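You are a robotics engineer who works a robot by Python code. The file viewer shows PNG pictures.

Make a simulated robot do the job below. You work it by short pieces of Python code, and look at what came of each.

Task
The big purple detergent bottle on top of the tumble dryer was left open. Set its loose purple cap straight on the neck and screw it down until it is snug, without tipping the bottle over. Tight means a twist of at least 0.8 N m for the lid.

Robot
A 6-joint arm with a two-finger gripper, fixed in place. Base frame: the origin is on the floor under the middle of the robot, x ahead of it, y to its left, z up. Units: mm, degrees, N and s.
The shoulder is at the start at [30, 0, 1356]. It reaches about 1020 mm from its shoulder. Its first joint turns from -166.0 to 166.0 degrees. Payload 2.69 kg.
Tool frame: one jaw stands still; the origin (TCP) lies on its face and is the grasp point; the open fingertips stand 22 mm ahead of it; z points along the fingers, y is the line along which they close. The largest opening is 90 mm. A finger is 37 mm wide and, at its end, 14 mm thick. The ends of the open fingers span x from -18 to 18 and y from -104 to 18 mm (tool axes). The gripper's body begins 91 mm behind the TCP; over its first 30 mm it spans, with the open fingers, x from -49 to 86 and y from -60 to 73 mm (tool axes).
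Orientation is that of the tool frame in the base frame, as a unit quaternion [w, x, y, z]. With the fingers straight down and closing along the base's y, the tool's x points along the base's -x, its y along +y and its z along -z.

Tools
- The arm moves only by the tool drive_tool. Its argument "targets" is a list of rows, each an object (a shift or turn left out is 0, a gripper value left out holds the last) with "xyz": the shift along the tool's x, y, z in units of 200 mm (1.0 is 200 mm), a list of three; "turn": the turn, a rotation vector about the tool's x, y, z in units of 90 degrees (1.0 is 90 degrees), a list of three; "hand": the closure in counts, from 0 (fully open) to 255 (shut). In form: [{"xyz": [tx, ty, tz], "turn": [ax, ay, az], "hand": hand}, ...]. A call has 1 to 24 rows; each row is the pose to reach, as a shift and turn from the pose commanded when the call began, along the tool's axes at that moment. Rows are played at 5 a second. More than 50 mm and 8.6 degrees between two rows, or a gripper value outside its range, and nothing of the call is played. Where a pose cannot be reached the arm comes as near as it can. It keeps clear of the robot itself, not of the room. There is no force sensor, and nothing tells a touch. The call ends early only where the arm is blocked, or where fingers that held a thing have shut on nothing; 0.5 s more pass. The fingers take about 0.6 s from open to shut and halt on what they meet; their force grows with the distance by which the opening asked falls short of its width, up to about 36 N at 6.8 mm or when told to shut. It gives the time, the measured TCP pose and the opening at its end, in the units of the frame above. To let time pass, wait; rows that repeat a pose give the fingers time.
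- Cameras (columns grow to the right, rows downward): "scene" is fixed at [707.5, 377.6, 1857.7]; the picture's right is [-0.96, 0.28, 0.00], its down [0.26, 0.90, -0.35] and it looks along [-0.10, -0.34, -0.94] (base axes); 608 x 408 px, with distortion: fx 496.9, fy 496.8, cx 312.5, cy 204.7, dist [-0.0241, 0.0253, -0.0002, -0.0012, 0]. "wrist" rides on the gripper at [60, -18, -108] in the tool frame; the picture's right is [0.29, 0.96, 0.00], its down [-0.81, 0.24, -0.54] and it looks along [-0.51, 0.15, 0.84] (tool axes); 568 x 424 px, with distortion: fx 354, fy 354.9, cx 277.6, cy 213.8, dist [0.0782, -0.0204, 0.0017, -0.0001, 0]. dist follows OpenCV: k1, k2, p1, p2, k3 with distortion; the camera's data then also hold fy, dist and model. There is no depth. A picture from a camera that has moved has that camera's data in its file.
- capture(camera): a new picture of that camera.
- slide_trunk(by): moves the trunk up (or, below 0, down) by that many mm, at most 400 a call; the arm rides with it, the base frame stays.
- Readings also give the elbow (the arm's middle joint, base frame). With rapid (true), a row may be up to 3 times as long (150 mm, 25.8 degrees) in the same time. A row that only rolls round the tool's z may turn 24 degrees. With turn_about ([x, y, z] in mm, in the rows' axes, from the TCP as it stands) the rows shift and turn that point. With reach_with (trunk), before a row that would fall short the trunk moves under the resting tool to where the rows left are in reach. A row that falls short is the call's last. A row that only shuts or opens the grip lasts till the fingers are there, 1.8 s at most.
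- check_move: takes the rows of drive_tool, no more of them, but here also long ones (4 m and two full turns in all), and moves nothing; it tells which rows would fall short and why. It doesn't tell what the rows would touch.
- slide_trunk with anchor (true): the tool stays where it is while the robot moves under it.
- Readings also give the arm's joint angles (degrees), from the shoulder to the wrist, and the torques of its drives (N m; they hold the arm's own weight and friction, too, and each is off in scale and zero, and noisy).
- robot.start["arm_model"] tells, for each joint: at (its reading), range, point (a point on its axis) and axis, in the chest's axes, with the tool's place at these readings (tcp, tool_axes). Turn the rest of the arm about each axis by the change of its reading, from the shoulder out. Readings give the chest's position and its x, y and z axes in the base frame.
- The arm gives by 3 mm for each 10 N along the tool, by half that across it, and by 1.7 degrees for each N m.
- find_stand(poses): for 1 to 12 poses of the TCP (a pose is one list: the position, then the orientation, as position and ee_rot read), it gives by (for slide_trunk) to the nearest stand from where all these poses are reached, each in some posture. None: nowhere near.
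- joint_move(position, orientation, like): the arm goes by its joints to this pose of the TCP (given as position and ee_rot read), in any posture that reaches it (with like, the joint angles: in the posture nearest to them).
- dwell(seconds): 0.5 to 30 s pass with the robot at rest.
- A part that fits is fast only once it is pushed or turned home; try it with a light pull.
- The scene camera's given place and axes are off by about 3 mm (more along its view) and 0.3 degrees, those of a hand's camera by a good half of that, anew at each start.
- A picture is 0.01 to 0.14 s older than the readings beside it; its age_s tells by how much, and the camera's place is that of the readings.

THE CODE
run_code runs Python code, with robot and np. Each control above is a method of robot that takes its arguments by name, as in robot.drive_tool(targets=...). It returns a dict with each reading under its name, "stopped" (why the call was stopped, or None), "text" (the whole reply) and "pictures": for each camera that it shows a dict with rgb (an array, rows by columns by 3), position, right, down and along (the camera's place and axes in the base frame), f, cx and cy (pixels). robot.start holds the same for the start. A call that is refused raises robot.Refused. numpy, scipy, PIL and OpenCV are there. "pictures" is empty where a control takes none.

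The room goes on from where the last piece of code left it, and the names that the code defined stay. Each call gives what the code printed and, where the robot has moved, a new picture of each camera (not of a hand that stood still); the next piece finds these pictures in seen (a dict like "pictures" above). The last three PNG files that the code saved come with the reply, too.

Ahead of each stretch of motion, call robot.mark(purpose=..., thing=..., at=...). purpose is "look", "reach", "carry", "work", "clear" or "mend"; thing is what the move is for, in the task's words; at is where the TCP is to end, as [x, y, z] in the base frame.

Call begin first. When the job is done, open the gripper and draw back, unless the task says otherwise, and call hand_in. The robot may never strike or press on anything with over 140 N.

Request:
begin()

```text
The code runs in /workdir/runs/start0.
time: 0.0
position: [538.3, 162.5, 1288.2]
ee_rot: [-0.001, 0.0, 1.0, 0.0]
grip_width: 90.2
joint angles: [-17.7, 23.8, 0.0, 101.0, 0.0, 55.1, 17.8]
joint torques: [-2.18, -21.58, 0.11, -9.3, -0.19, 0.08, -0.41]
elbow: [221.3, 60.9, 1708.8]
trunk travel left (down, up): [-424.0, 116.0]
chest position: [3.3, 1.3, 1354.7]
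chest axes: [[1.0, -0.0002, -0.0028], [0.0002, 1.0, -0.0008], [0.0028, 0.0008, 1.0]]
at 0 s; pictures: scene, wrist
```

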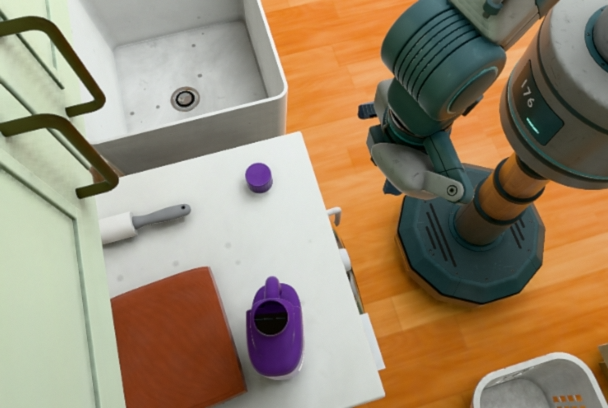

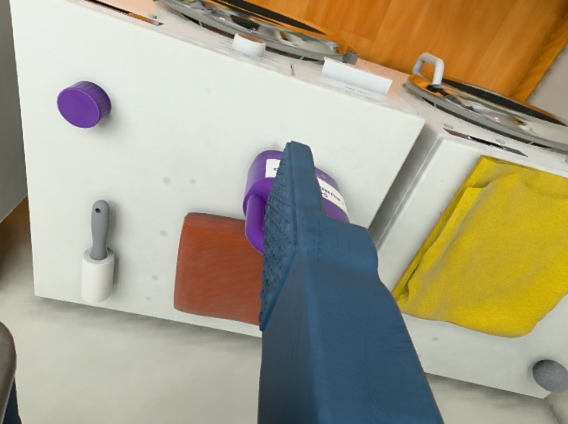

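```python
import cv2, json
from PIL import Image
s=robot.start
for k,v in s.items():
    if k not in('pictures','text'): print(k,v)
for c,p in s['pictures'].items():
    print(c,{k:v for k,v in p.items() if k!='rgb'})
def save(p,name,box=None,sc=2):
    im=Image.fromarray(p['rgb'])
    if box: im=im.crop(box)
    im=im.resize((int(im.width*sc),int(im.height*sc)),Image.BICUBIC)
    im.save(name)
S0=s['pictures']['scene'];W0=s['pictures']['wrist']
save(S0,'a.png',(200,140,360,400),4)
save(W0,'b.png',None,2)
save(S0,'c.png',None,2)
```

```text
stopped None
time 0.0
position [538.3, 162.5, 1288.2]
ee_rot [-0.001, 0.0, 1.0, 0.0]
grip_width 90.2
joint angles [-17.7, 23.8, 0.0, 101.0, 0.0, 55.1, 17.8]
joint torques [-2.18, -21.58, 0.11, -9.3, -0.19, 0.08, -0.41]
elbow [221.3, 60.9, 1708.8]
trunk travel left (down, up) [-424.0, 116.0]
chest position [3.3, 1.3, 1354.7]
chest axes [[1.0, -0.0002, -0.0028], [0.0002, 1.0, -0.0008], [0.0028, 0.0008, 1.0]]
arm_model {'at': [-17.73, 23.81, 0.0, 101.0, -0.05, 55.08, 17.77], 'range': [[-164.0, 164.0], [-84.0, 118.0], [0.0, 0.0], [2.0, 147.0], [-164.0, 164.0], [-115.0, 115.0], [-172.0, 172.0]], 'point': [[26.6, -0.9, -172.4], [26.1, -1.0, 0.7], [72.6, 13.9, 112.2], [215.5, 59.6, 356.4], [330.8, 96.5, 320.9], [530.3, 160.2, 176.1], [530.7, 160.3, 106.1]], 'axis': [[0.0028, 0.0008, -1.0], [-0.3046, 0.9525, -0.0002], [0.0, 0.0, 0.0], [-0.3046, 0.9525, -0.0002], [0.7836, 0.2505, -0.5685], [-0.305, 0.9524, -0.0008], [0.0048, 0.0007, -1.0]], 'slides': [False, False, False, False, False, False, False], 'tcp': [531.5, 160.4, -61.9], 'tool_axes': [[-1.0, 0.0002, -0.0048], [0.0002, 1.0, 0.0007], [0.0048, 0.0007, -1.0]]}
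scene {'position': array([ 707.5,  377.6, 1857.7]), 'right': array([-0.9599,  0.2802,  0.    ]), 'down': array([ 0.2624,  0.8988, -0.3512]), 'along': array([-0.0984, -0.3371, -0.9363]), 'f': 496.9, 'cx': 312.5, 'cy': 204.7, 'fy': 496.8, 'dist': array([-0.0241,  0.0253, -0.0002, -0.0012,  0.    ]), 'model': 'radial', 'age_s': 0.139}
wrist {'position': array([ 480.4,  145.3, 1397.6]), 'right': array([-2.872e-01,  9.579e-01, -5.000e-04]), 'down': array([0.8099, 0.2431, 0.5339]), 'along': array([ 0.5115,  0.1528, -0.8456]), 'f': 354.0, 'cx': 277.6, 'cy': 213.8, 'fy': 354.9, 'dist': array([ 0.0782, -0.0204,  0.0017, -0.0001,  0.    ]), 'model': 'radial', 'age_s': 0.13}
at 0 s; pictures: a.png, b.png, c.png
```

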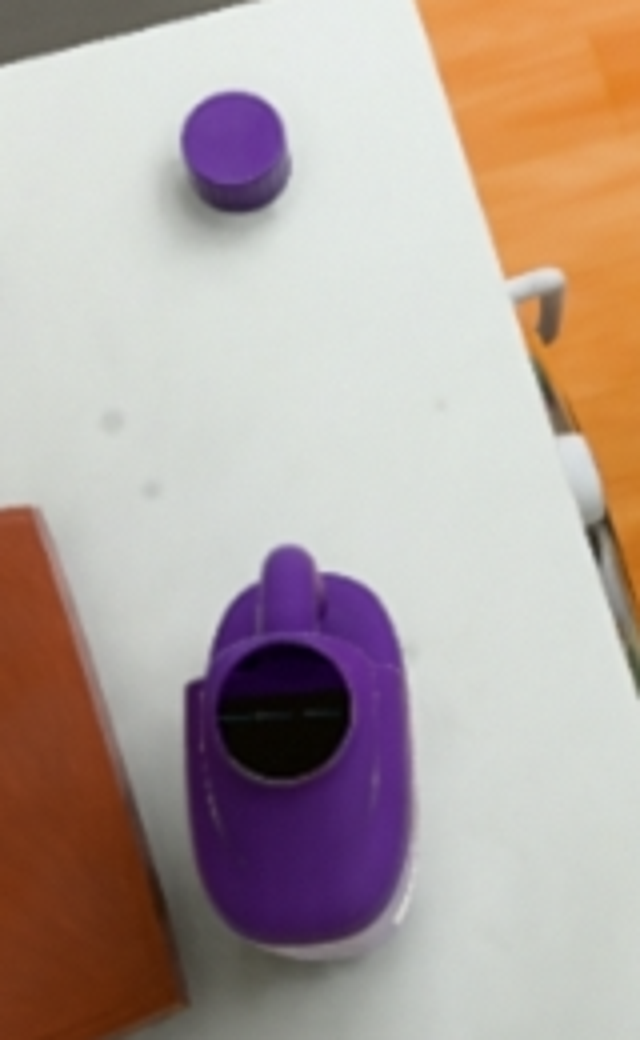

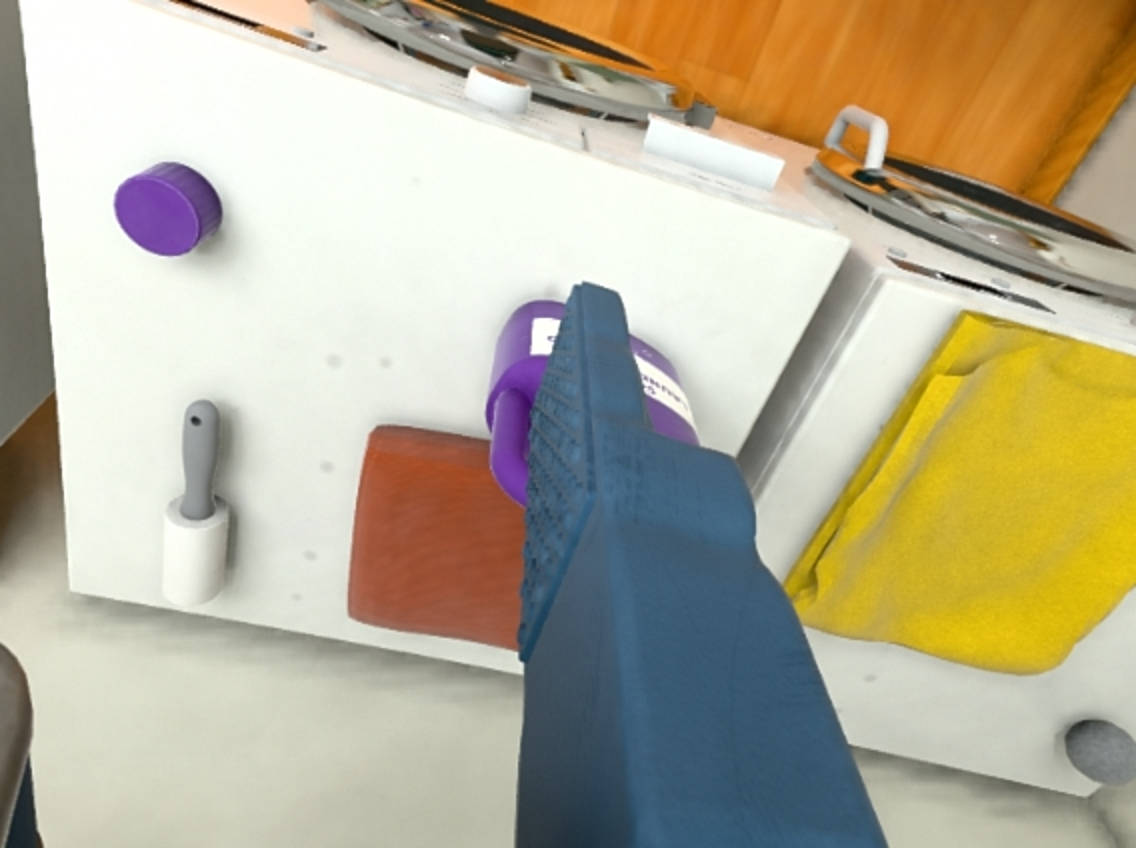

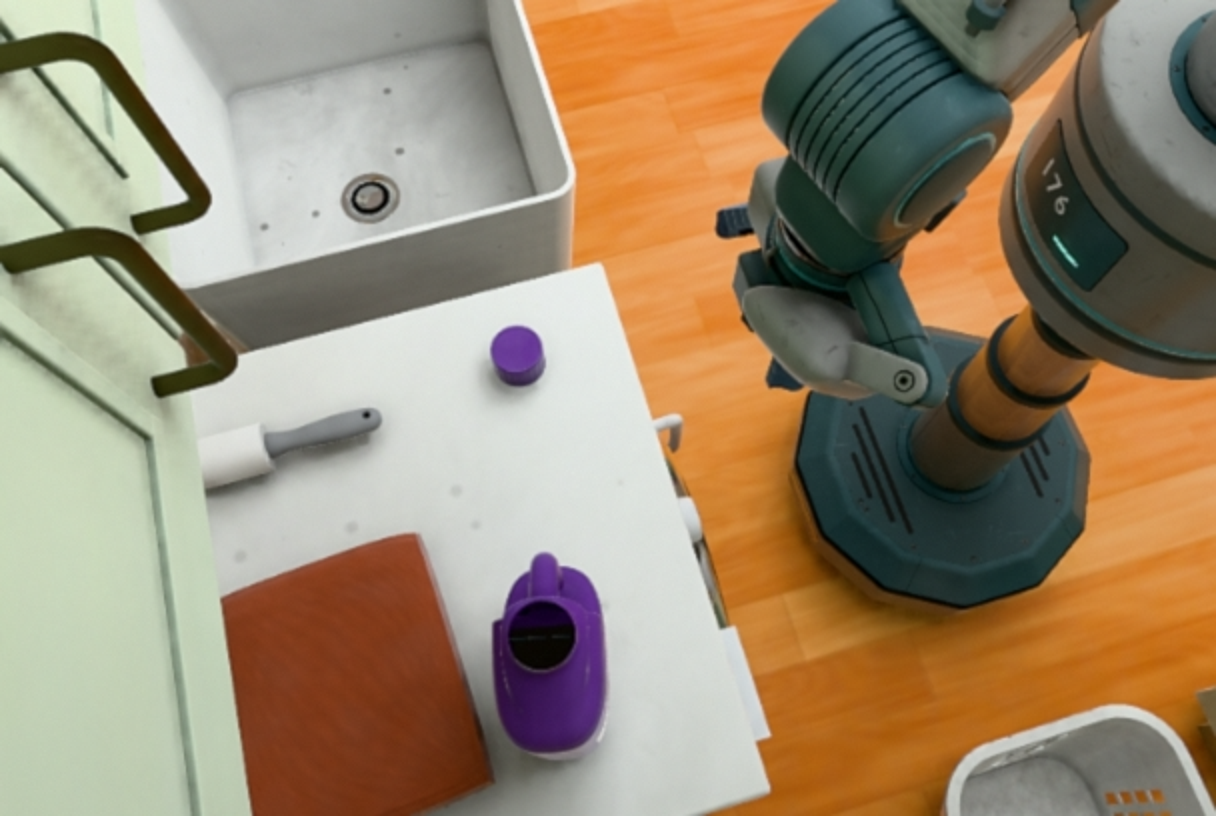

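```python
from scipy.spatial.transform import Rotation as Rot
from scipy.optimize import least_squares
def KM(p): return np.array([[p['f'],0,p['cx']],[0,p['fy'],p['cy']],[0,0,1]])
def RM(p):
    M=np.array([p['right'],p['down'],p['along']]); U,_,V=np.linalg.svd(M); return U@V
def ray(p,uv):
    q=cv2.undistortPoints(np.array(uv,float).reshape(-1,1,2),KM(p),np.array(p['dist'],float)).reshape(-1,2)
    d=np.c_[q,np.ones(len(q))]@RM(p)
    d/=np.linalg.norm(d,axis=1)[:,None]
    return d if np.ndim(uv)>1 else d[0]
def proj(p,X):
    X=np.array(X,float); Xc=(X.reshape(-1,3)-p['position'])@RM(p).T
    uv=cv2.projectPoints(Xc,np.zeros(3),np.zeros(3),KM(p),np.array(p['dist'],float))[0].reshape(-1,2)
    return uv if X.ndim>1 else uv[0]
def tri(obs):
    A=np.zeros((3,3));b=np.zeros(3)
    for p,uv in obs:
        d=ray(p,uv);P=np.eye(3)-np.outer(d,d);A+=P;b+=P@p['position']
    X=np.linalg.solve(A,b)
    return X,[np.round(proj(p,X)-uv,1) for p,uv in obs]
def onz(p,uv,z):
    d=ray(p,uv);t=(z-p['position'][2])/d[...,2]
    return p['position']+d*np.array(t)[...,None]
def h(u,v): return (u/2-.25,v/2-.25)
print('cap',tri([(S0,h(516,351)),(W0,h(158,215))]))
print('spot1',tri([(S0,h(456,491)),(W0,h(335,360))]))
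print('spot2',tri([(S0,h(476,524)),(W0,h(385,362))]))
print('spot3',tri([(S0,h(352,527)),(W0,h(327,466))]))
print('spot4',tri([(S0,h(240,555)),(W0,h(310,555))]))
print('spot5',tri([(S0,h(620,482)),(W0,h(415,181))]))
print('corner',tri([(S0,h(770,793)),(W0,h(850,240))]))
print('hole',tri([(S0,h(367,415)),(W0,h(196,421))]))
save(S0,'a.png',(235,155,285,205),16)
save(W0,'b.png',(48,72,120,136),12)
save(S0,'c.png',(235,265,315,390),9)
```

```text
cap (array([698.98224986, -74.63033694, 887.20608968]), [array([-0.7, -2.3]), array([4.3, 0.5])])
spot1 (array([799.54170301,  47.17701528, 847.53228925]), [array([-1. , -1.7]), array([ 2.6, -0.3])])
spot2 (array([787.60919368,  88.45479399, 849.73849353]), [array([-1.2, -1.7]), array([ 2.6, -0.4])])
spot3 (array([912.05893084,  54.95067162, 848.93876416]), [array([-1. , -1.9]), array([ 2.6, -0.4])])
spot4 (array([1028.68649935,   52.17063234,  848.36341197]), [array([-0.9, -1.7]), array([ 2.1, -0.4])])
spot5 (array([631.83126884,  86.26753325, 849.35723868]), [array([-1.5, -1.8]), array([ 3.3, -0.7])])
corner (array([580.80765923, 424.02449288, 833.71286197]), [array([-2.6, -0.9]), array([ 3.2, -1.9])])
hole (array([866.04724031, -46.25911782, 887.89782652]), [array([-0.7, -2. ]), array([ 3. , -0.1])])
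at 0 s; pictures: a.png, b.png, c.png
```

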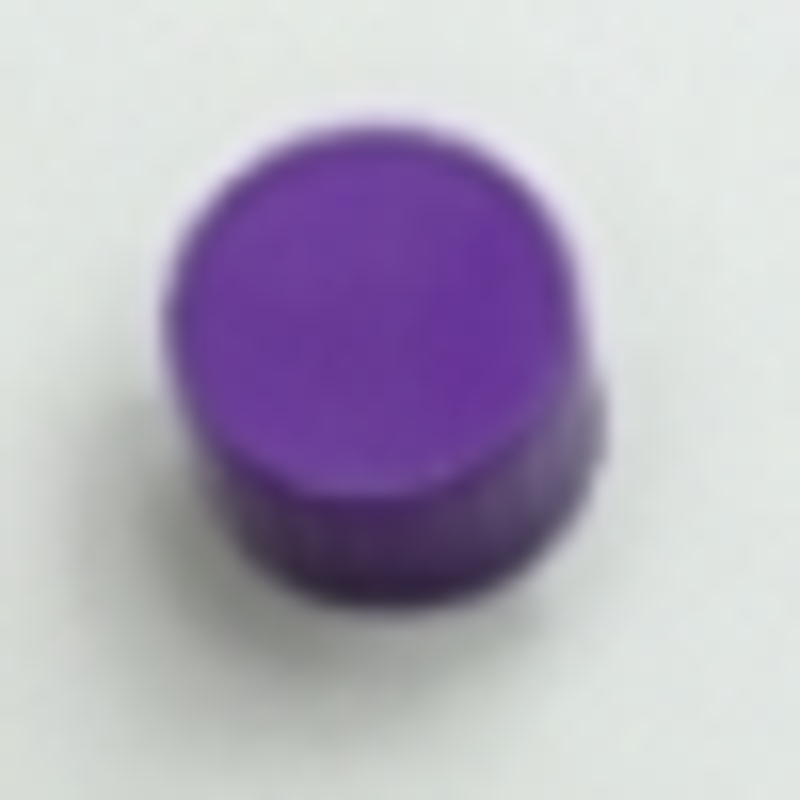

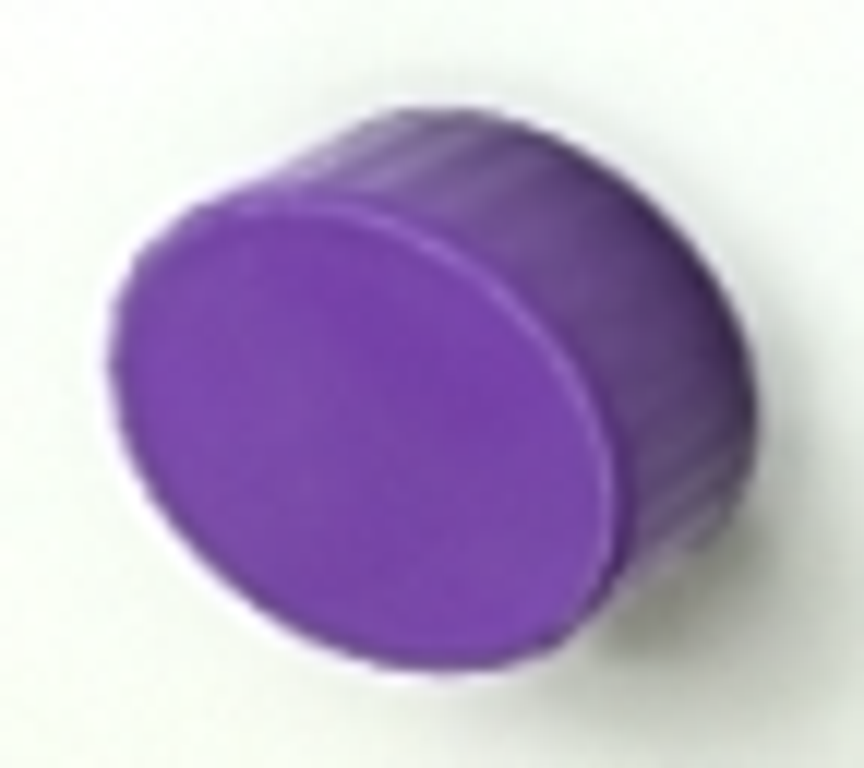

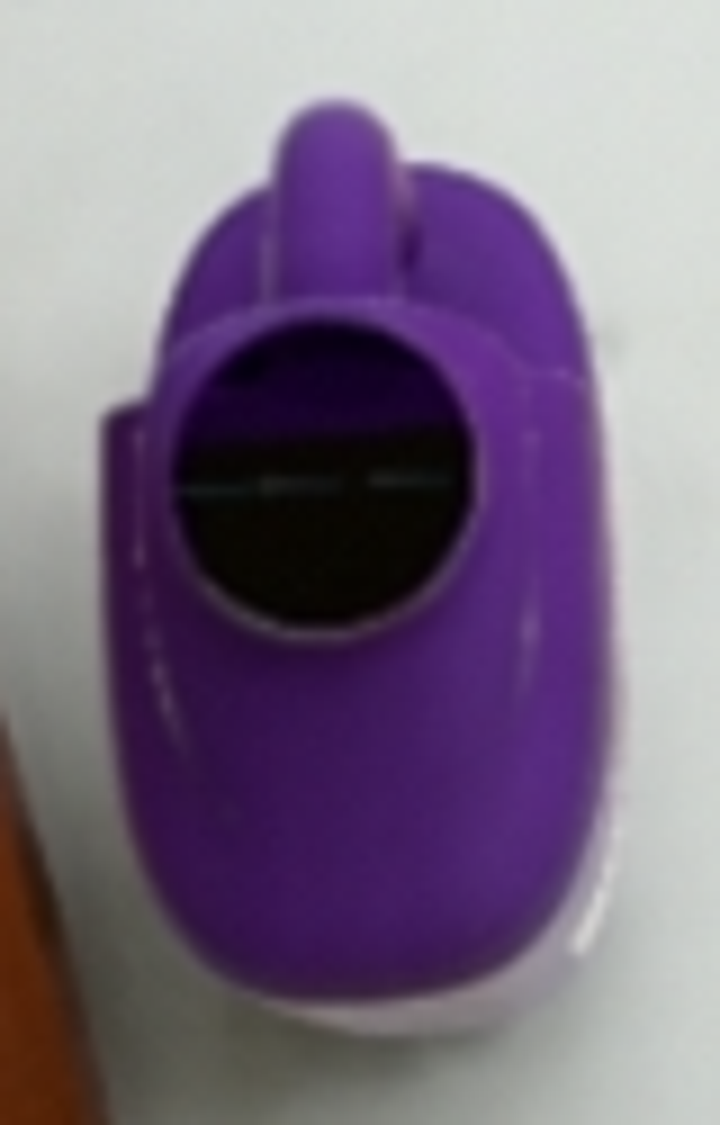

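```python
np.set_printoptions(precision=1,suppress=True)
print('dryer front',onz(S0,[h(601,263),h(770,793)],850))
print('dryer back',onz(W0,[h(70,591),h(520,674),h(1085,796)],850))
for z in (1350,1400,1450,1500,1550):
    print(z,'cab edge',onz(S0,[h(193,400),h(250,812)],z).tolist())
for z in (1100,1130,1160,1190):
    a=onz(S0,[(235+168/9-.5,265+478/9-.5),(235+487/9-.5,265+478/9-.5)],z);print(z,a.mean(0),np.linalg.norm(a[0]-a[1]))
for z in (1400,1450): print('bracket',onz(S0,[h(945,385),h(903,380),h(745,300)],z))
print(proj(S0,[[538.3,162.5,1288.2],[538.3,162.5,1266],[538.3,72.5,1266],[538.3,58.5,1266],[480,145,1398],[534,162,1526]]))
save(S0,'a.png',(340,0,530,220),5)
save(W0,'b.png',(0,124,460,424),2.5)
```

```text
dryer front [[ 578.1 -165.9  850. ]
 [ 578.6  426.3  850. ]]
dryer back [[1143.9 -177.5  850. ]
 [1144.4  301.   850. ]
 [1143.8 1043.2  850. ]]
1350 cab edge [[880.3726480090564, 122.73540030793785, 1350.0], [882.6013836720457, 340.90363869144824, 1350.0]]
1400 cab edge [[863.3475694184463, 147.83532149092605, 1400.0], [865.3568117130103, 344.51761951758095, 1400.0]]
1450 cab edge [[846.322490827836, 172.93524267391425, 1450.0], [848.1122397539748, 348.13160034371367, 1450.0]]
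1500 cab edge [[829.2974122372257, 198.03516385690244, 1500.0], [830.8676677949394, 351.74558116984645, 1500.0]]
1550 cab edge [[812.2723336466155, 223.13508503989064, 1550.0], [813.623095835904, 355.35956199597916, 1550.0]]
1100 [ 738.6  261.2 1100. ] 53.244884356431655
1130 [ 737.4  265.9 1130. ] 51.13673267279303
1160 [ 736.1  270.5 1160. ] 49.02858098915439
1190 [ 734.9  275.1 1190. ] 46.920429305515896
bracket [[ 502.9  244.7 1400. ]
 [ 522.   236.3 1400. ]
 [ 583.6  172.1 1400. ]]
bracket [[ 525.2  259.2 1450. ]
 [ 542.3  251.8 1450. ]
 [ 597.1  194.6 1450. ]]
[[393.9 174.6]
 [391.3 181.6]
 [369.2 123. ]
 [365.9 114.4]
 [455.3 104.7]
 [443.6  52.9]]
at 0 s; pictures: a.png, b.png
```

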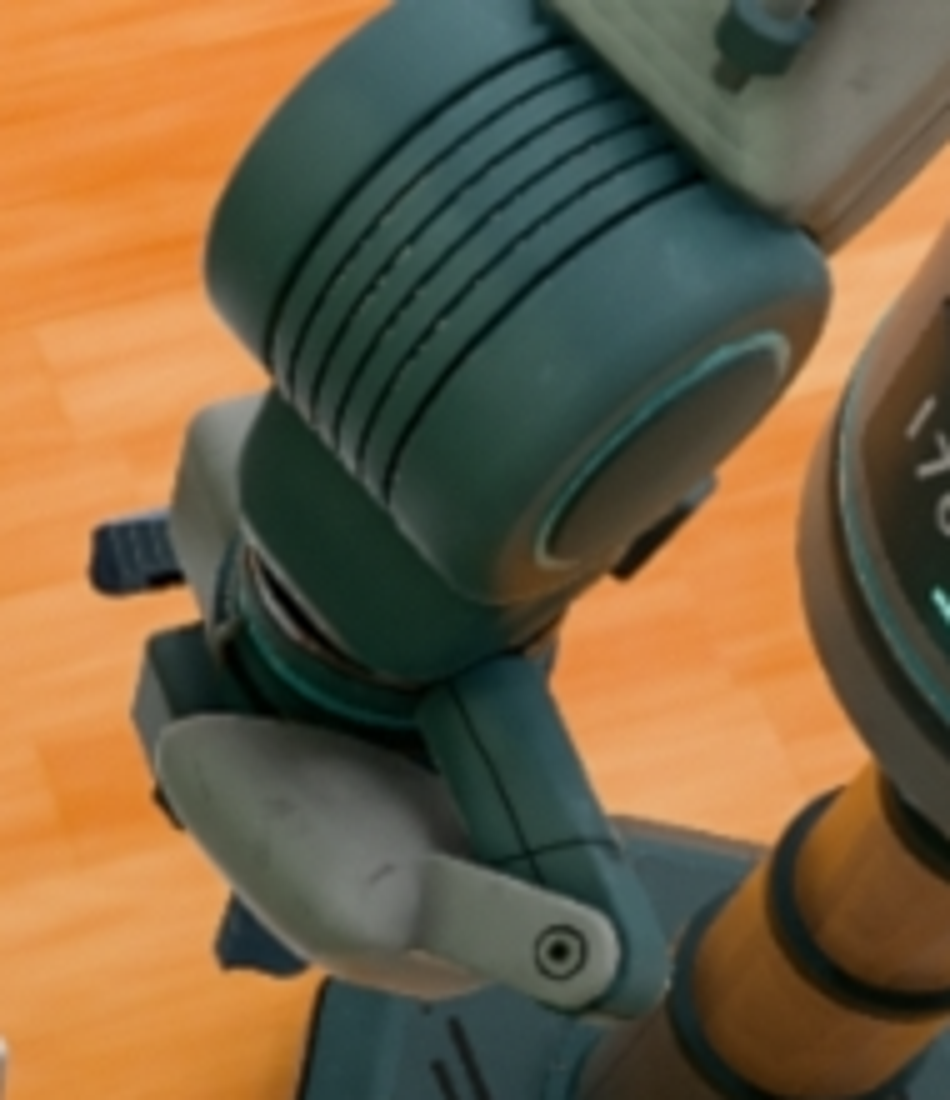

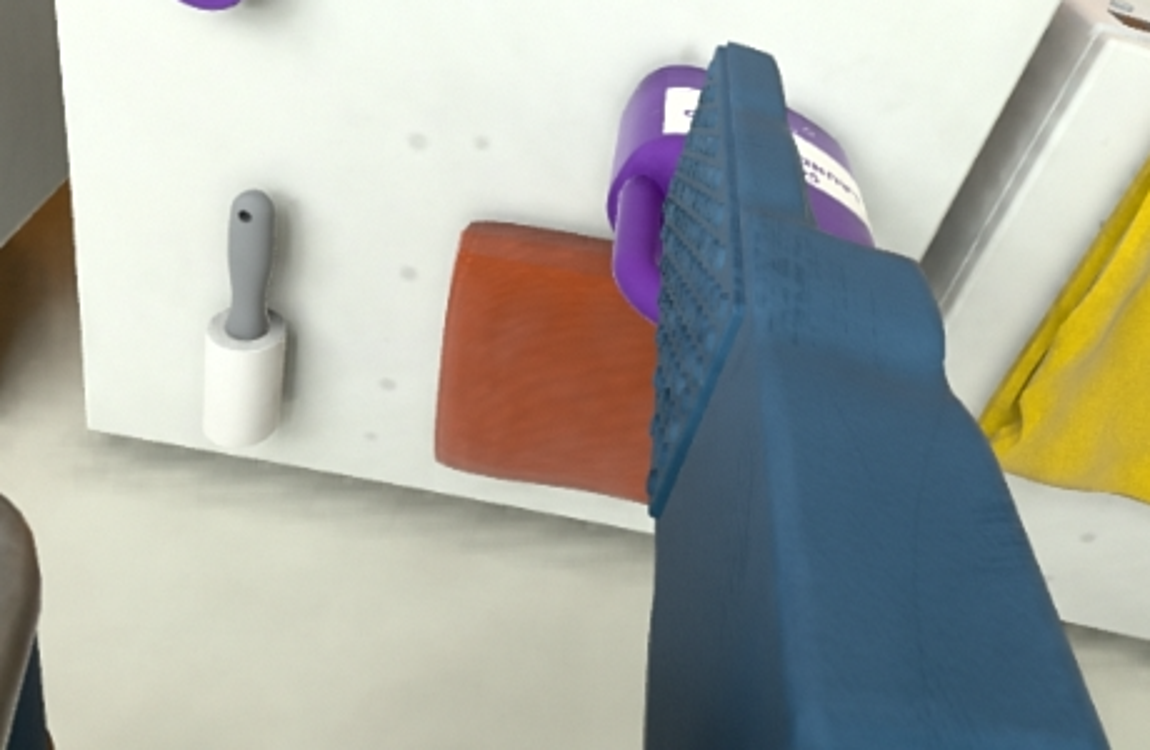

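```python
R0=np.diag([-1.,1,-1])
def Rpsi(psi): return R0@Rot.from_euler('z',psi,degrees=True).as_matrix()
def q2R(q): return Rot.from_quat([q[1],q[2],q[3],q[0]]).as_matrix()
def R2q(R): q=Rot.from_matrix(R).as_quat(); return [q[3],q[0],q[1],q[2]]
cmd={'p':np.array(s['position']),'R':q2R(s['ee_rot'])}
camt=cmd['R'].T@(W0['position']-cmd['p']); camR=RM(W0)@cmd['R']
print(camt)
def wcam(p,R):
    c={k:W0[k] for k in('f','fy','cx','cy','dist')};c['position']=np.array(p)+R@camt
    M=camR@R.T;c['right'],c['down'],c['along']=M;return c
def rows(poses):
    out=[]
    for P in poses:
        p,R=P[0],P[1]
        r={'xyz':(cmd['R'].T@(np.array(p)-cmd['p'])/200).tolist(),'turn':(Rot.from_matrix(cmd['R'].T@R).as_rotvec(degrees=True)/90).tolist()}
        if len(P)>2 and P[2] is not None: r['hand']=int(P[2])
        out.append(r)
    return out
for p,psi in [((570,100,1270),-10),((590,70,1260),-10),((600,50,1250),0),((600,80,1260),-60),((620,60,1260),-70),((630,60,1260),-80),((640,50,1250),-85),((640,40,1240),-90)]:
    c=wcam(p,Rpsi(psi));print(p,psi,proj(c,[[736,270,1160],[738,261,1100],[730,250,850],[699,-75,887]]).round().tolist())
N=np.array([737,267,1140.])
for psi in (-190,-150,-90,-20,0,10,20,30,40,50,70,100,140):
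    R=Rpsi(psi);p=N+R@[0,28,0]
    r=robot.find_stand(poses=[list(p)+R2q(R)]);print(psi,r['text'][:150].replace('\n',' '))
```

```text
[  58.1  -17.2 -109.3]
(570, 100, 1270) -10 [[360.0, 346.0], [341.0, 296.0], [315.0, 181.0], [112.0, 73.0]]
(590, 70, 1260) -10 [[403.0, 353.0], [377.0, 301.0], [338.0, 181.0], [137.0, 71.0]]
(600, 50, 1250) 0 [[484.0, 344.0], [443.0, 291.0], [376.0, 171.0], [163.0, 96.0]]
(600, 80, 1260) -60 [[179.0, 349.0], [189.0, 293.0], [224.0, 176.0], [146.0, -102.0]]
(620, 60, 1260) -70 [[163.0, 349.0], [175.0, 293.0], [217.0, 176.0], [191.0, -104.0]]
(630, 60, 1260) -80 [[128.0, 335.0], [148.0, 279.0], [202.0, 165.0], [224.0, -120.0]]
(640, 50, 1250) -85 [[113.0, 345.0], [136.0, 286.0], [196.0, 168.0], [244.0, -111.0]]
(640, 40, 1240) -90 [[82.0, 353.0], [111.0, 291.0], [183.0, 169.0], [253.0, -103.0]]
-190 by: None
-150 by: 0.0
-90 by: 0.0
-20 by: None
0 by: None
10 by: None
20 by: None
30 by: None
40 by: None
50 by: None
70 by: None
100 by: None
140 by: None
at 0 s; pictures: scene, wrist
```

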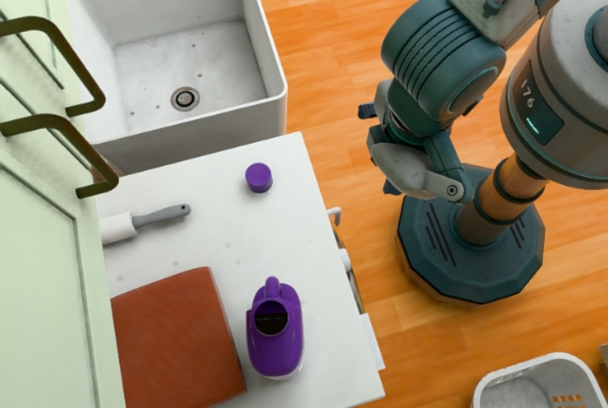

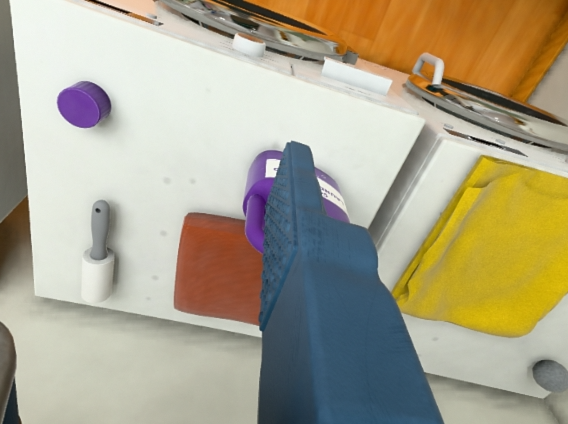

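```python
u=np.array([707,267.,0]);u/=np.linalg.norm(u)
for r_ in (730,745,755,760,765,770,775,780,785):
    p=np.array([30,0,1140.])+u*r_
    r=robot.check_move(targets=rows([(p,Rpsi(-30))]));print(r_,r['text'][:420].replace('\n',' '))
print(r.keys())
r=robot.check_move(targets=rows([([671,-75,880],Rpsi(-90))]));print(r['text'])
```

```text
730 every row is in reach
745 every row is in reach
755 every row is in reach
760 every row is in reach
765 every row is in reach
770 every row is in reach
775 every row is in reach
780 every row is in reach
785 every row is in reach
dict_keys(['stopped', 'text', 'every row is in reach', 'pictures'])
every row is in reach
at 0 s; pictures: scene, wrist
```

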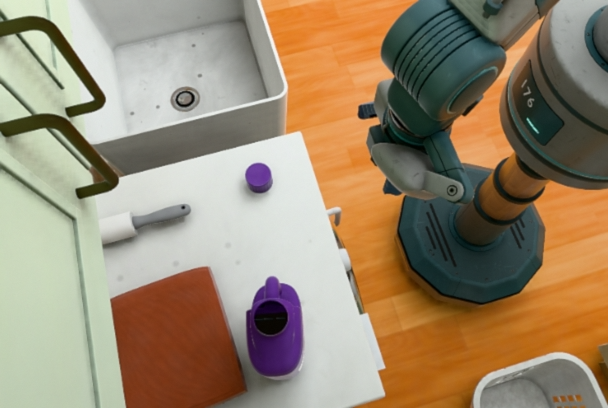

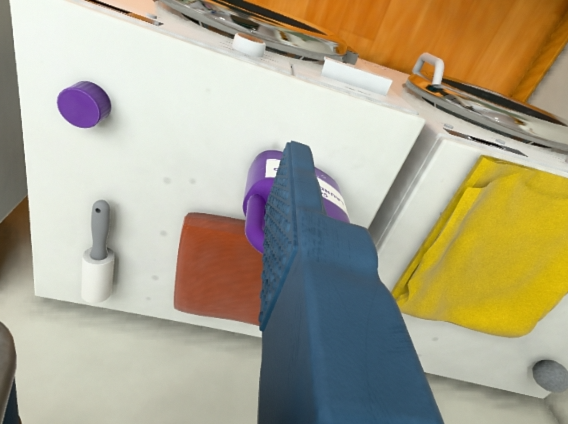

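```python
def show(r):
    R=q2R(r['ee_rot']);e=Rot.from_matrix(cmd['R'].T@R).as_rotvec(degrees=True)
    print('t',r['time'],'stopped',r['stopped'],'pos',r['position'],'err',np.array(r['position'])-cmd['p'],'rot err',np.round(e,2).tolist(),'grip',r['grip_width'])
    print('  q',r['joint angles'],'tau',r['joint torques'],'chest',r['chest position'])
def play(poses,**kw):
    r=robot.drive_tool(targets=rows(poses),**kw)
    cmd['p']=np.array(poses[-1][0],float);cmd['R']=poses[-1][1]
    show(r)
    if r['stopped']: print(r['text'])
    return r
def path(wps,vmax=42,wmax=8.0,hand=None,nmin=2,ease=0.35):
    # wps: list of (x,y,z,psi), first = now; smooth curve through them
    from scipy.interpolate import PchipInterpolator
    W=np.array(wps,float)
    d=np.maximum(np.linalg.norm(np.diff(W[:,:3],axis=0),axis=1)/vmax,np.abs(np.diff(W[:,3]))/wmax)
    t=np.r_[0,np.cumsum(d)];f=PchipInterpolator(t/t[-1],W)
    for n in range(nmin,60):
        x=np.arange(n+1)/n;x=x-ease*np.sin(2*np.pi*x)/(2*np.pi);P=f(x)
        if np.linalg.norm(np.diff(P[:,:3],axis=0),axis=1).max()<=vmax*1.1 and np.abs(np.diff(P[:,3])).max()<=min(8.5,wmax*1.1): break
    return [(p[:3],Rpsi(p[3]),hand) for p in P[1:]]
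robot.mark(purpose='reach',thing='purple cap',at=[671,-75,882])
P=path([(*cmd['p'],0),(610,60,1245,-62)]);print(len(P))
r=play(P);r1=r
```

```text
10
t 3.2 stopped None pos [610.9, 60.1, 1245.6] err [0.9 0.1 0.6] rot err [-0.16, 0.04, 0.25] grip 90.2
  q [-5.7, 32.7, 0.0, 93.3, 0.2, 53.8, -56.1] tau [-1.43, -24.97, 1.03, -10.07, -0.21, 0.02, -0.42] chest [4.1, 1.9, 1355.9]
at 3 s; pictures: scene, wrist
```

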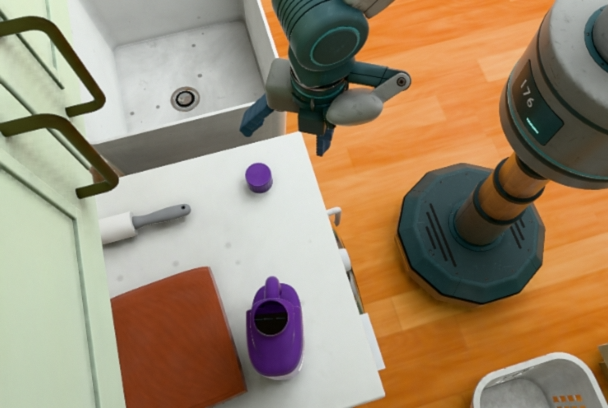

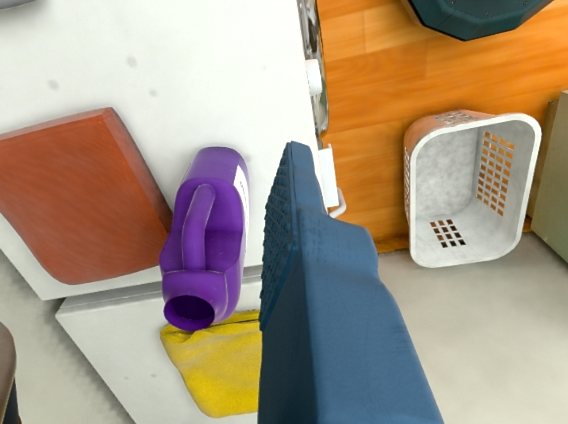

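```python
S1,W1=seen['scene'],seen['wrist']
print(tri([(S1,(235+327/9-.5,265+478/9-.5)),(W1,(189,313))]))
save(W1,'a.png',(150,260,240,345),10)
save(S1,'b.png',(225,20,425,200),5)
save(W1,'c.png',(0,0,340,345),3)
```

```text
(array([ 742. ,  259.4, 1098.2]), [array([-2.4, -0.4]), array([3.6, 0.2])])
at 3 s; pictures: a.png, b.png, c.png
```

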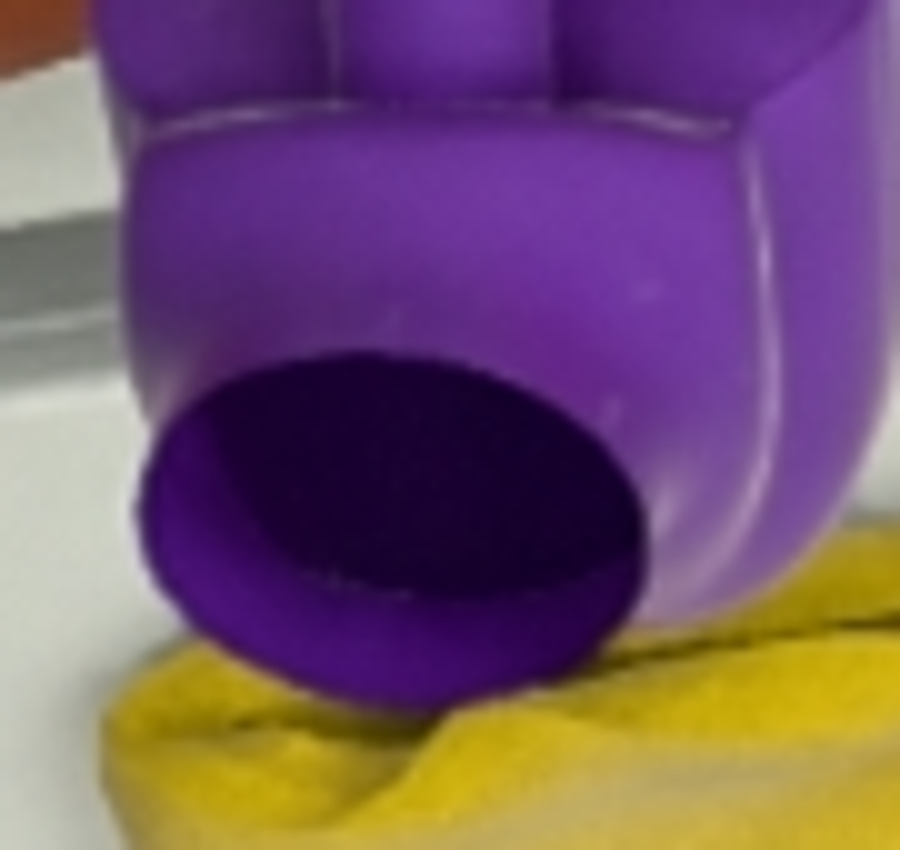

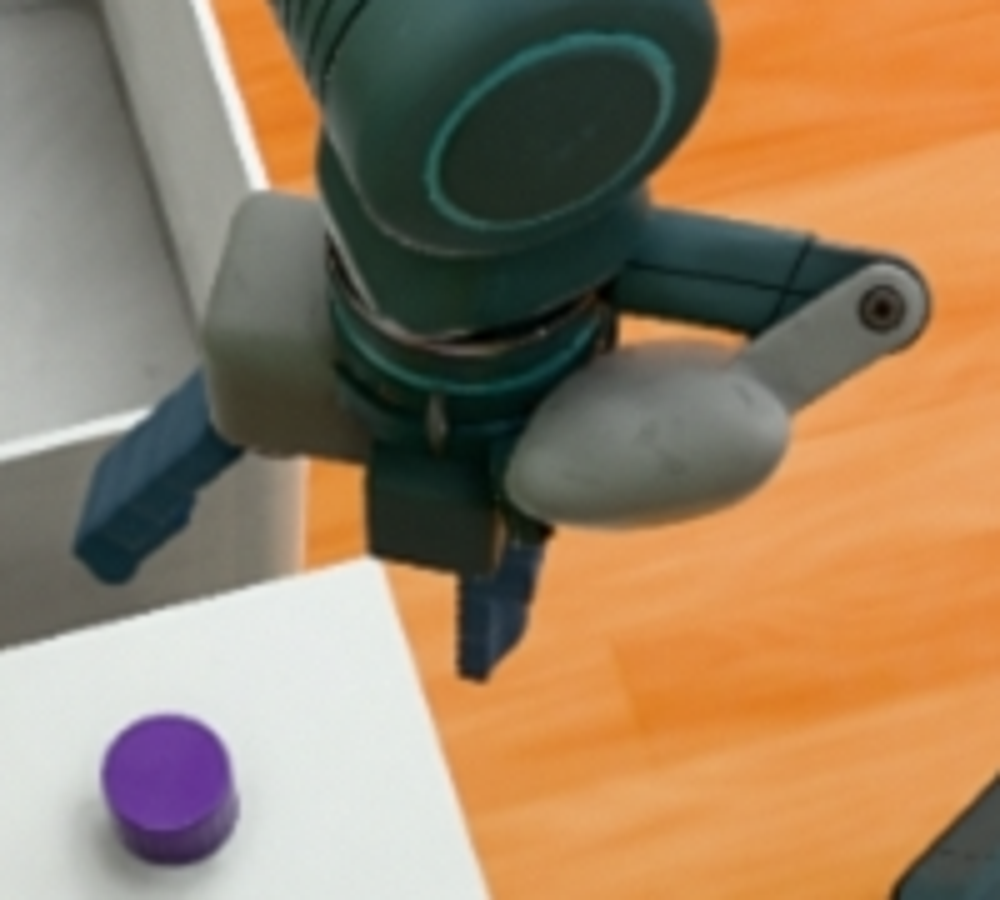

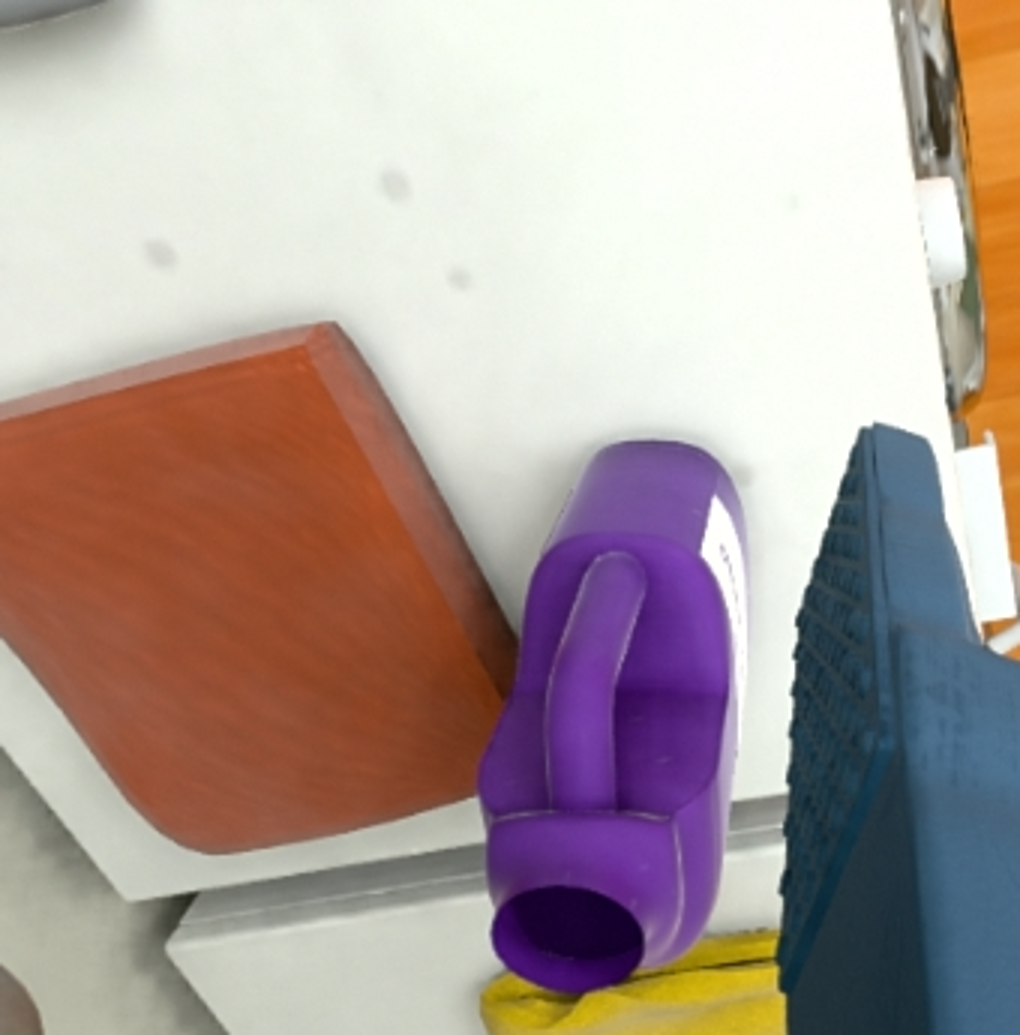

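```python
def T(r): return np.array(r['position']),q2R(r['ee_rot'])
p,R=T(r1)
for t in ([0,0,22],[-18,0,22],[-18,14,22],[-18,-90,22],[-18,-104,22],[-18,-90,0],[-18,-104,0],[-18,-90,-15]):
    print(t,(proj(S1,p+R@t)+.5-[225,20])*5)
P=path([(*cmd['p'],-62),(655,-55,1080,-85),(665,-75,950,-90)],hand=35);print(len(P))
r=play(P);r2=r
```

```text
[0, 0, 22] [453.3 618.2]
[-18, 0, 22] [440.3 673.7]
[-18, 14, 22] [488.7 682.8]
[-18, -90, 22] [132.6 615.3]
[-18, -104, 22] [ 85.3 606.4]
[-18, -90, 0] [123.3 578.3]
[-18, -104, 0] [ 74.6 569.1]
[-18, -90, -15] [116.5 551.8]
10
t 6.5 stopped None pos [664.2, -76.1, 953.1] err [-0.8 -1.1  3.1] rot err [0.16, -0.0, 0.32] grip 78.0
  q [6.8, 66.4, 0.0, 79.0, 0.1, 34.2, -96.7] tau [-2.09, -32.63, 0.61, -7.33, -0.18, 0.03, -0.32] chest [5.6, -0.2, 1355.8]
at 6 s; pictures: scene, wrist
```

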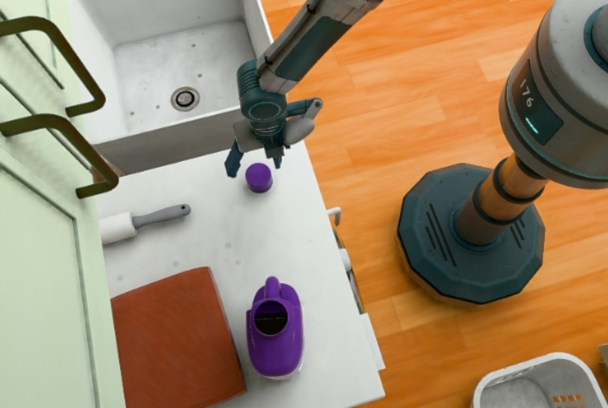

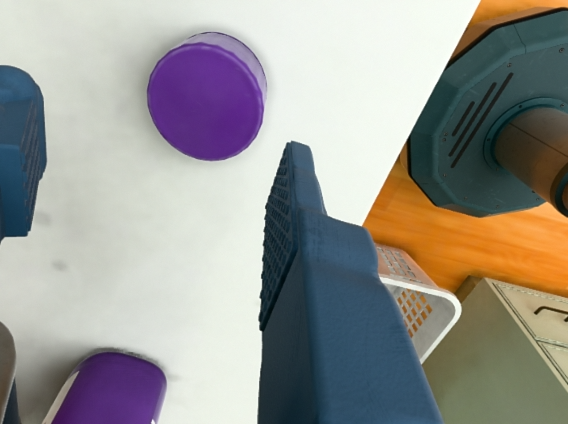

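```python
S2,W2=seen['scene'],seen['wrist']
p,R=T(r2);print(R.T@(W2['position']-p), T(r1)[1].T@(W1['position']-T(r1)[0]))
print(tri([(W2,(205,102)),(W0,(48+367/12-.5,72+434/12-.5))]))
save(W2,'a.png',(135,20,285,170),7)
save(W2,'b.png',(0,50,200,424),3)
save(W2,'c.png',(240,130,390,340),5)
```

```text
[  57.9  -18.5 -108.3] [  60.6  -19.2 -109.4]
(array([701.4, -80.1, 888.8]), [array([ 2.3, -0.4]), array([0.2, 0.8])])
at 6 s; pictures: a.png, b.png, c.png
```

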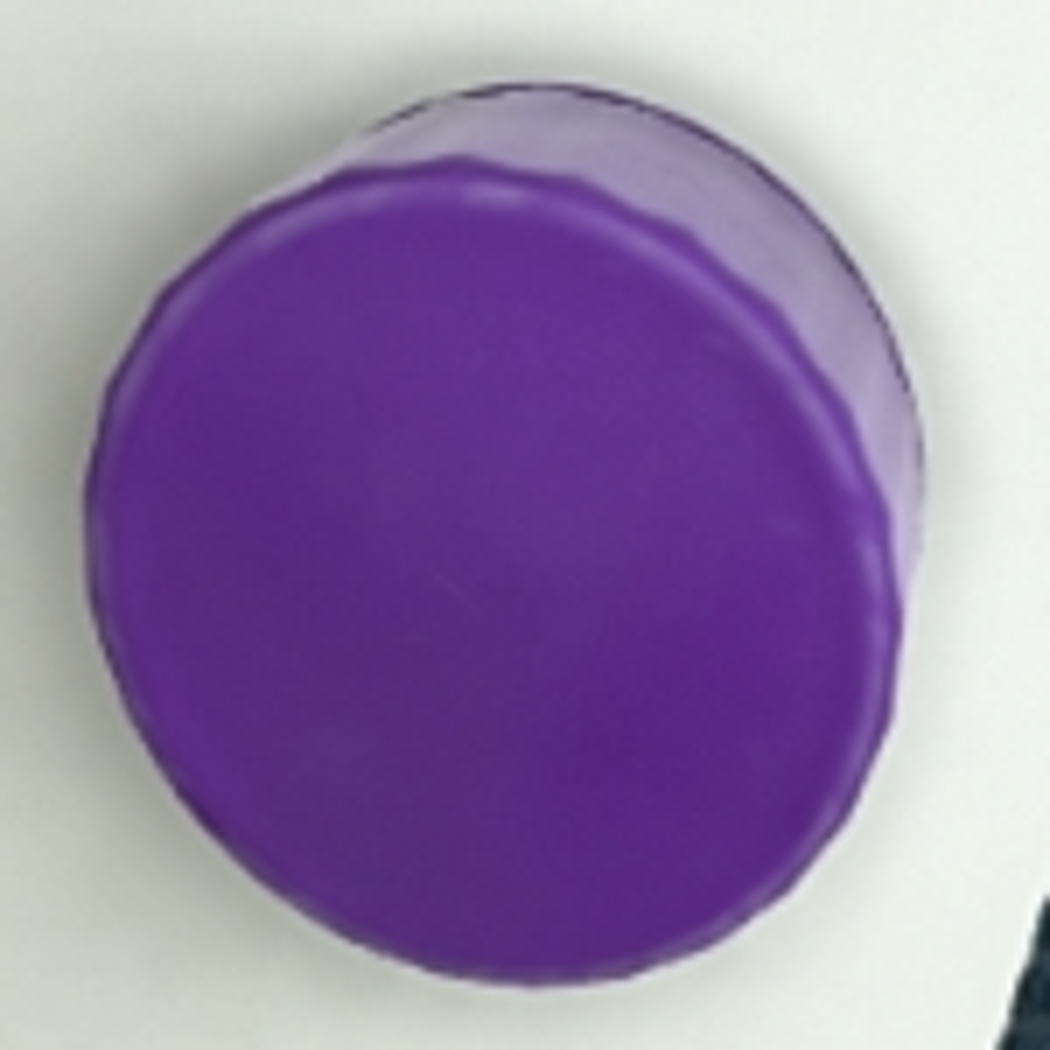

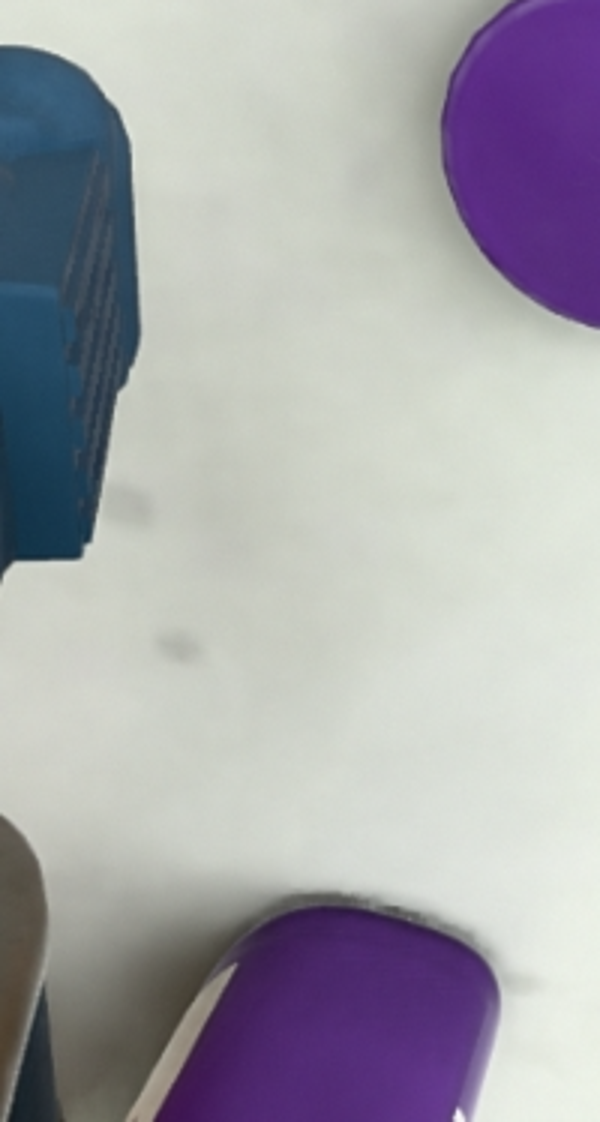

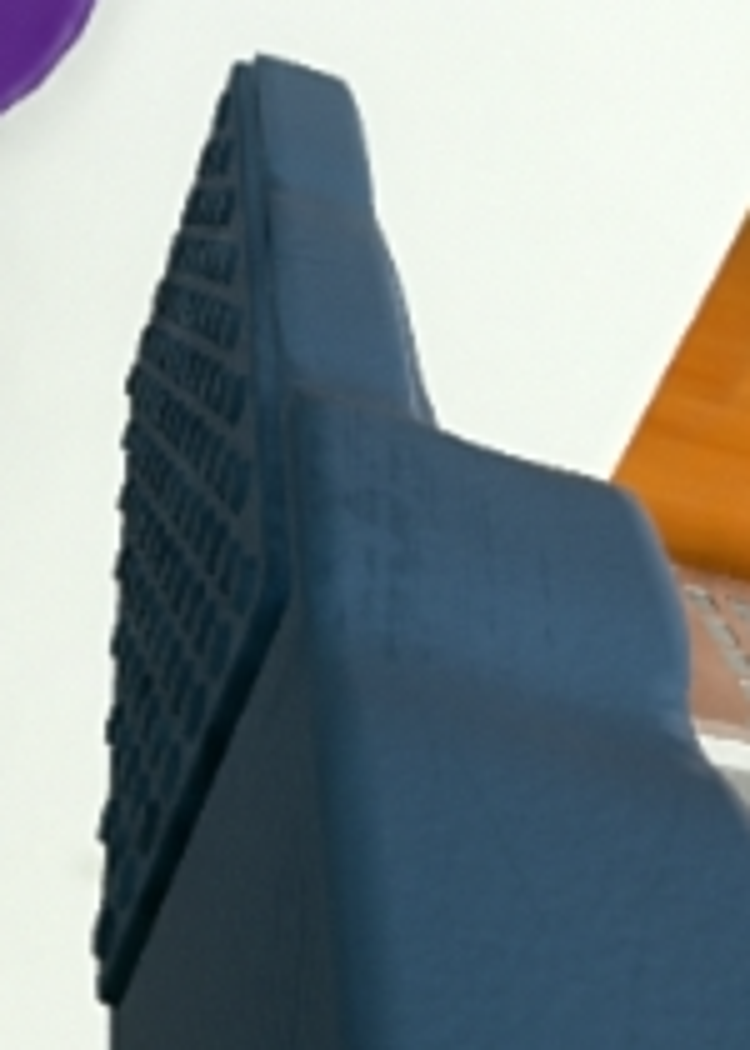

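```python
c=robot.capture(camera='wrist');print(c['text'][:600]);print(c['pictures']['wrist']['position'],W2['position'])
for W,rr in((W0,s),(W1,r1),(W2,r2)): print(np.round(RM(W)@T(rr)[1],4).tolist())
camt=np.array([60,-18,-108.]);camR=np.mean([RM(W)@T(rr)[1] for W,rr in((W0,s),(W1,r1),(W2,r2))],0)
CT=wcam([0,0,0],np.eye(3))
def onplane(p,uv,k,v):
    d=ray(p,uv);t=(v-p['position'][k])/d[...,k];return p['position']+d*np.array(t)[...,None]
def zz(pts,box,sc): return np.array(pts,float)/sc+box-.5
print('fixed near',onplane(CT,zz([(238,62),(245,250),(258,590)],(240,130),5),0,18.5))
print('fixed far',onplane(CT,zz([(128,385),(100,1000)],(240,130),5),0,-18.5))
print('fixed on y0',onplane(CT,zz([(235,62),(255,590),(128,385),(97,990)],(240,130),5),1,0))
print('mov near',onplane(CT,zz([(97,150),(62,295)],(0,50),3),0,18.5))
print('mov far',onplane(CT,zz([(128,375),(90,540)],(0,50),3),0,-18.5))
```

```text
taken
[ 682.1 -134.1 1061.5] [ 682.1 -134.1 1061.5]
[[0.2872, 0.9579, 0.0011], [-0.8088, 0.2431, -0.5355], [-0.5132, 0.1529, 0.8446]]
[[0.2875, 0.9578, 0.0012], [-0.8075, 0.2431, -0.5375], [-0.5151, 0.1535, 0.8433]]
[[0.2901, 0.957, -0.0009], [-0.8077, 0.2443, -0.5366], [-0.5133, 0.1564, 0.8438]]
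fixed near [[ 18.5  -2.2   7.3]
 [ 18.5  -2.4 -20.9]
 [ 18.5  -2.7 -51.2]]
fixed far [[-18.5  -0.1  24.3]
 [-18.5   0.3 -41.3]]
fixed on y0 [[ 12.1   0.   24.8]
 [ 10.8   0.  -40.7]
 [-19.1   0.   25.3]
 [-17.9   0.  -41.2]]
mov near [[ 18.5 -69.4 -15.8]
 [ 18.5 -58.9 -39.6]]
mov far [[-18.5 -80.9   7.5]
 [-18.5 -69.3 -21.3]]
at 6 s; pictures: none, as the robot has not moved
```

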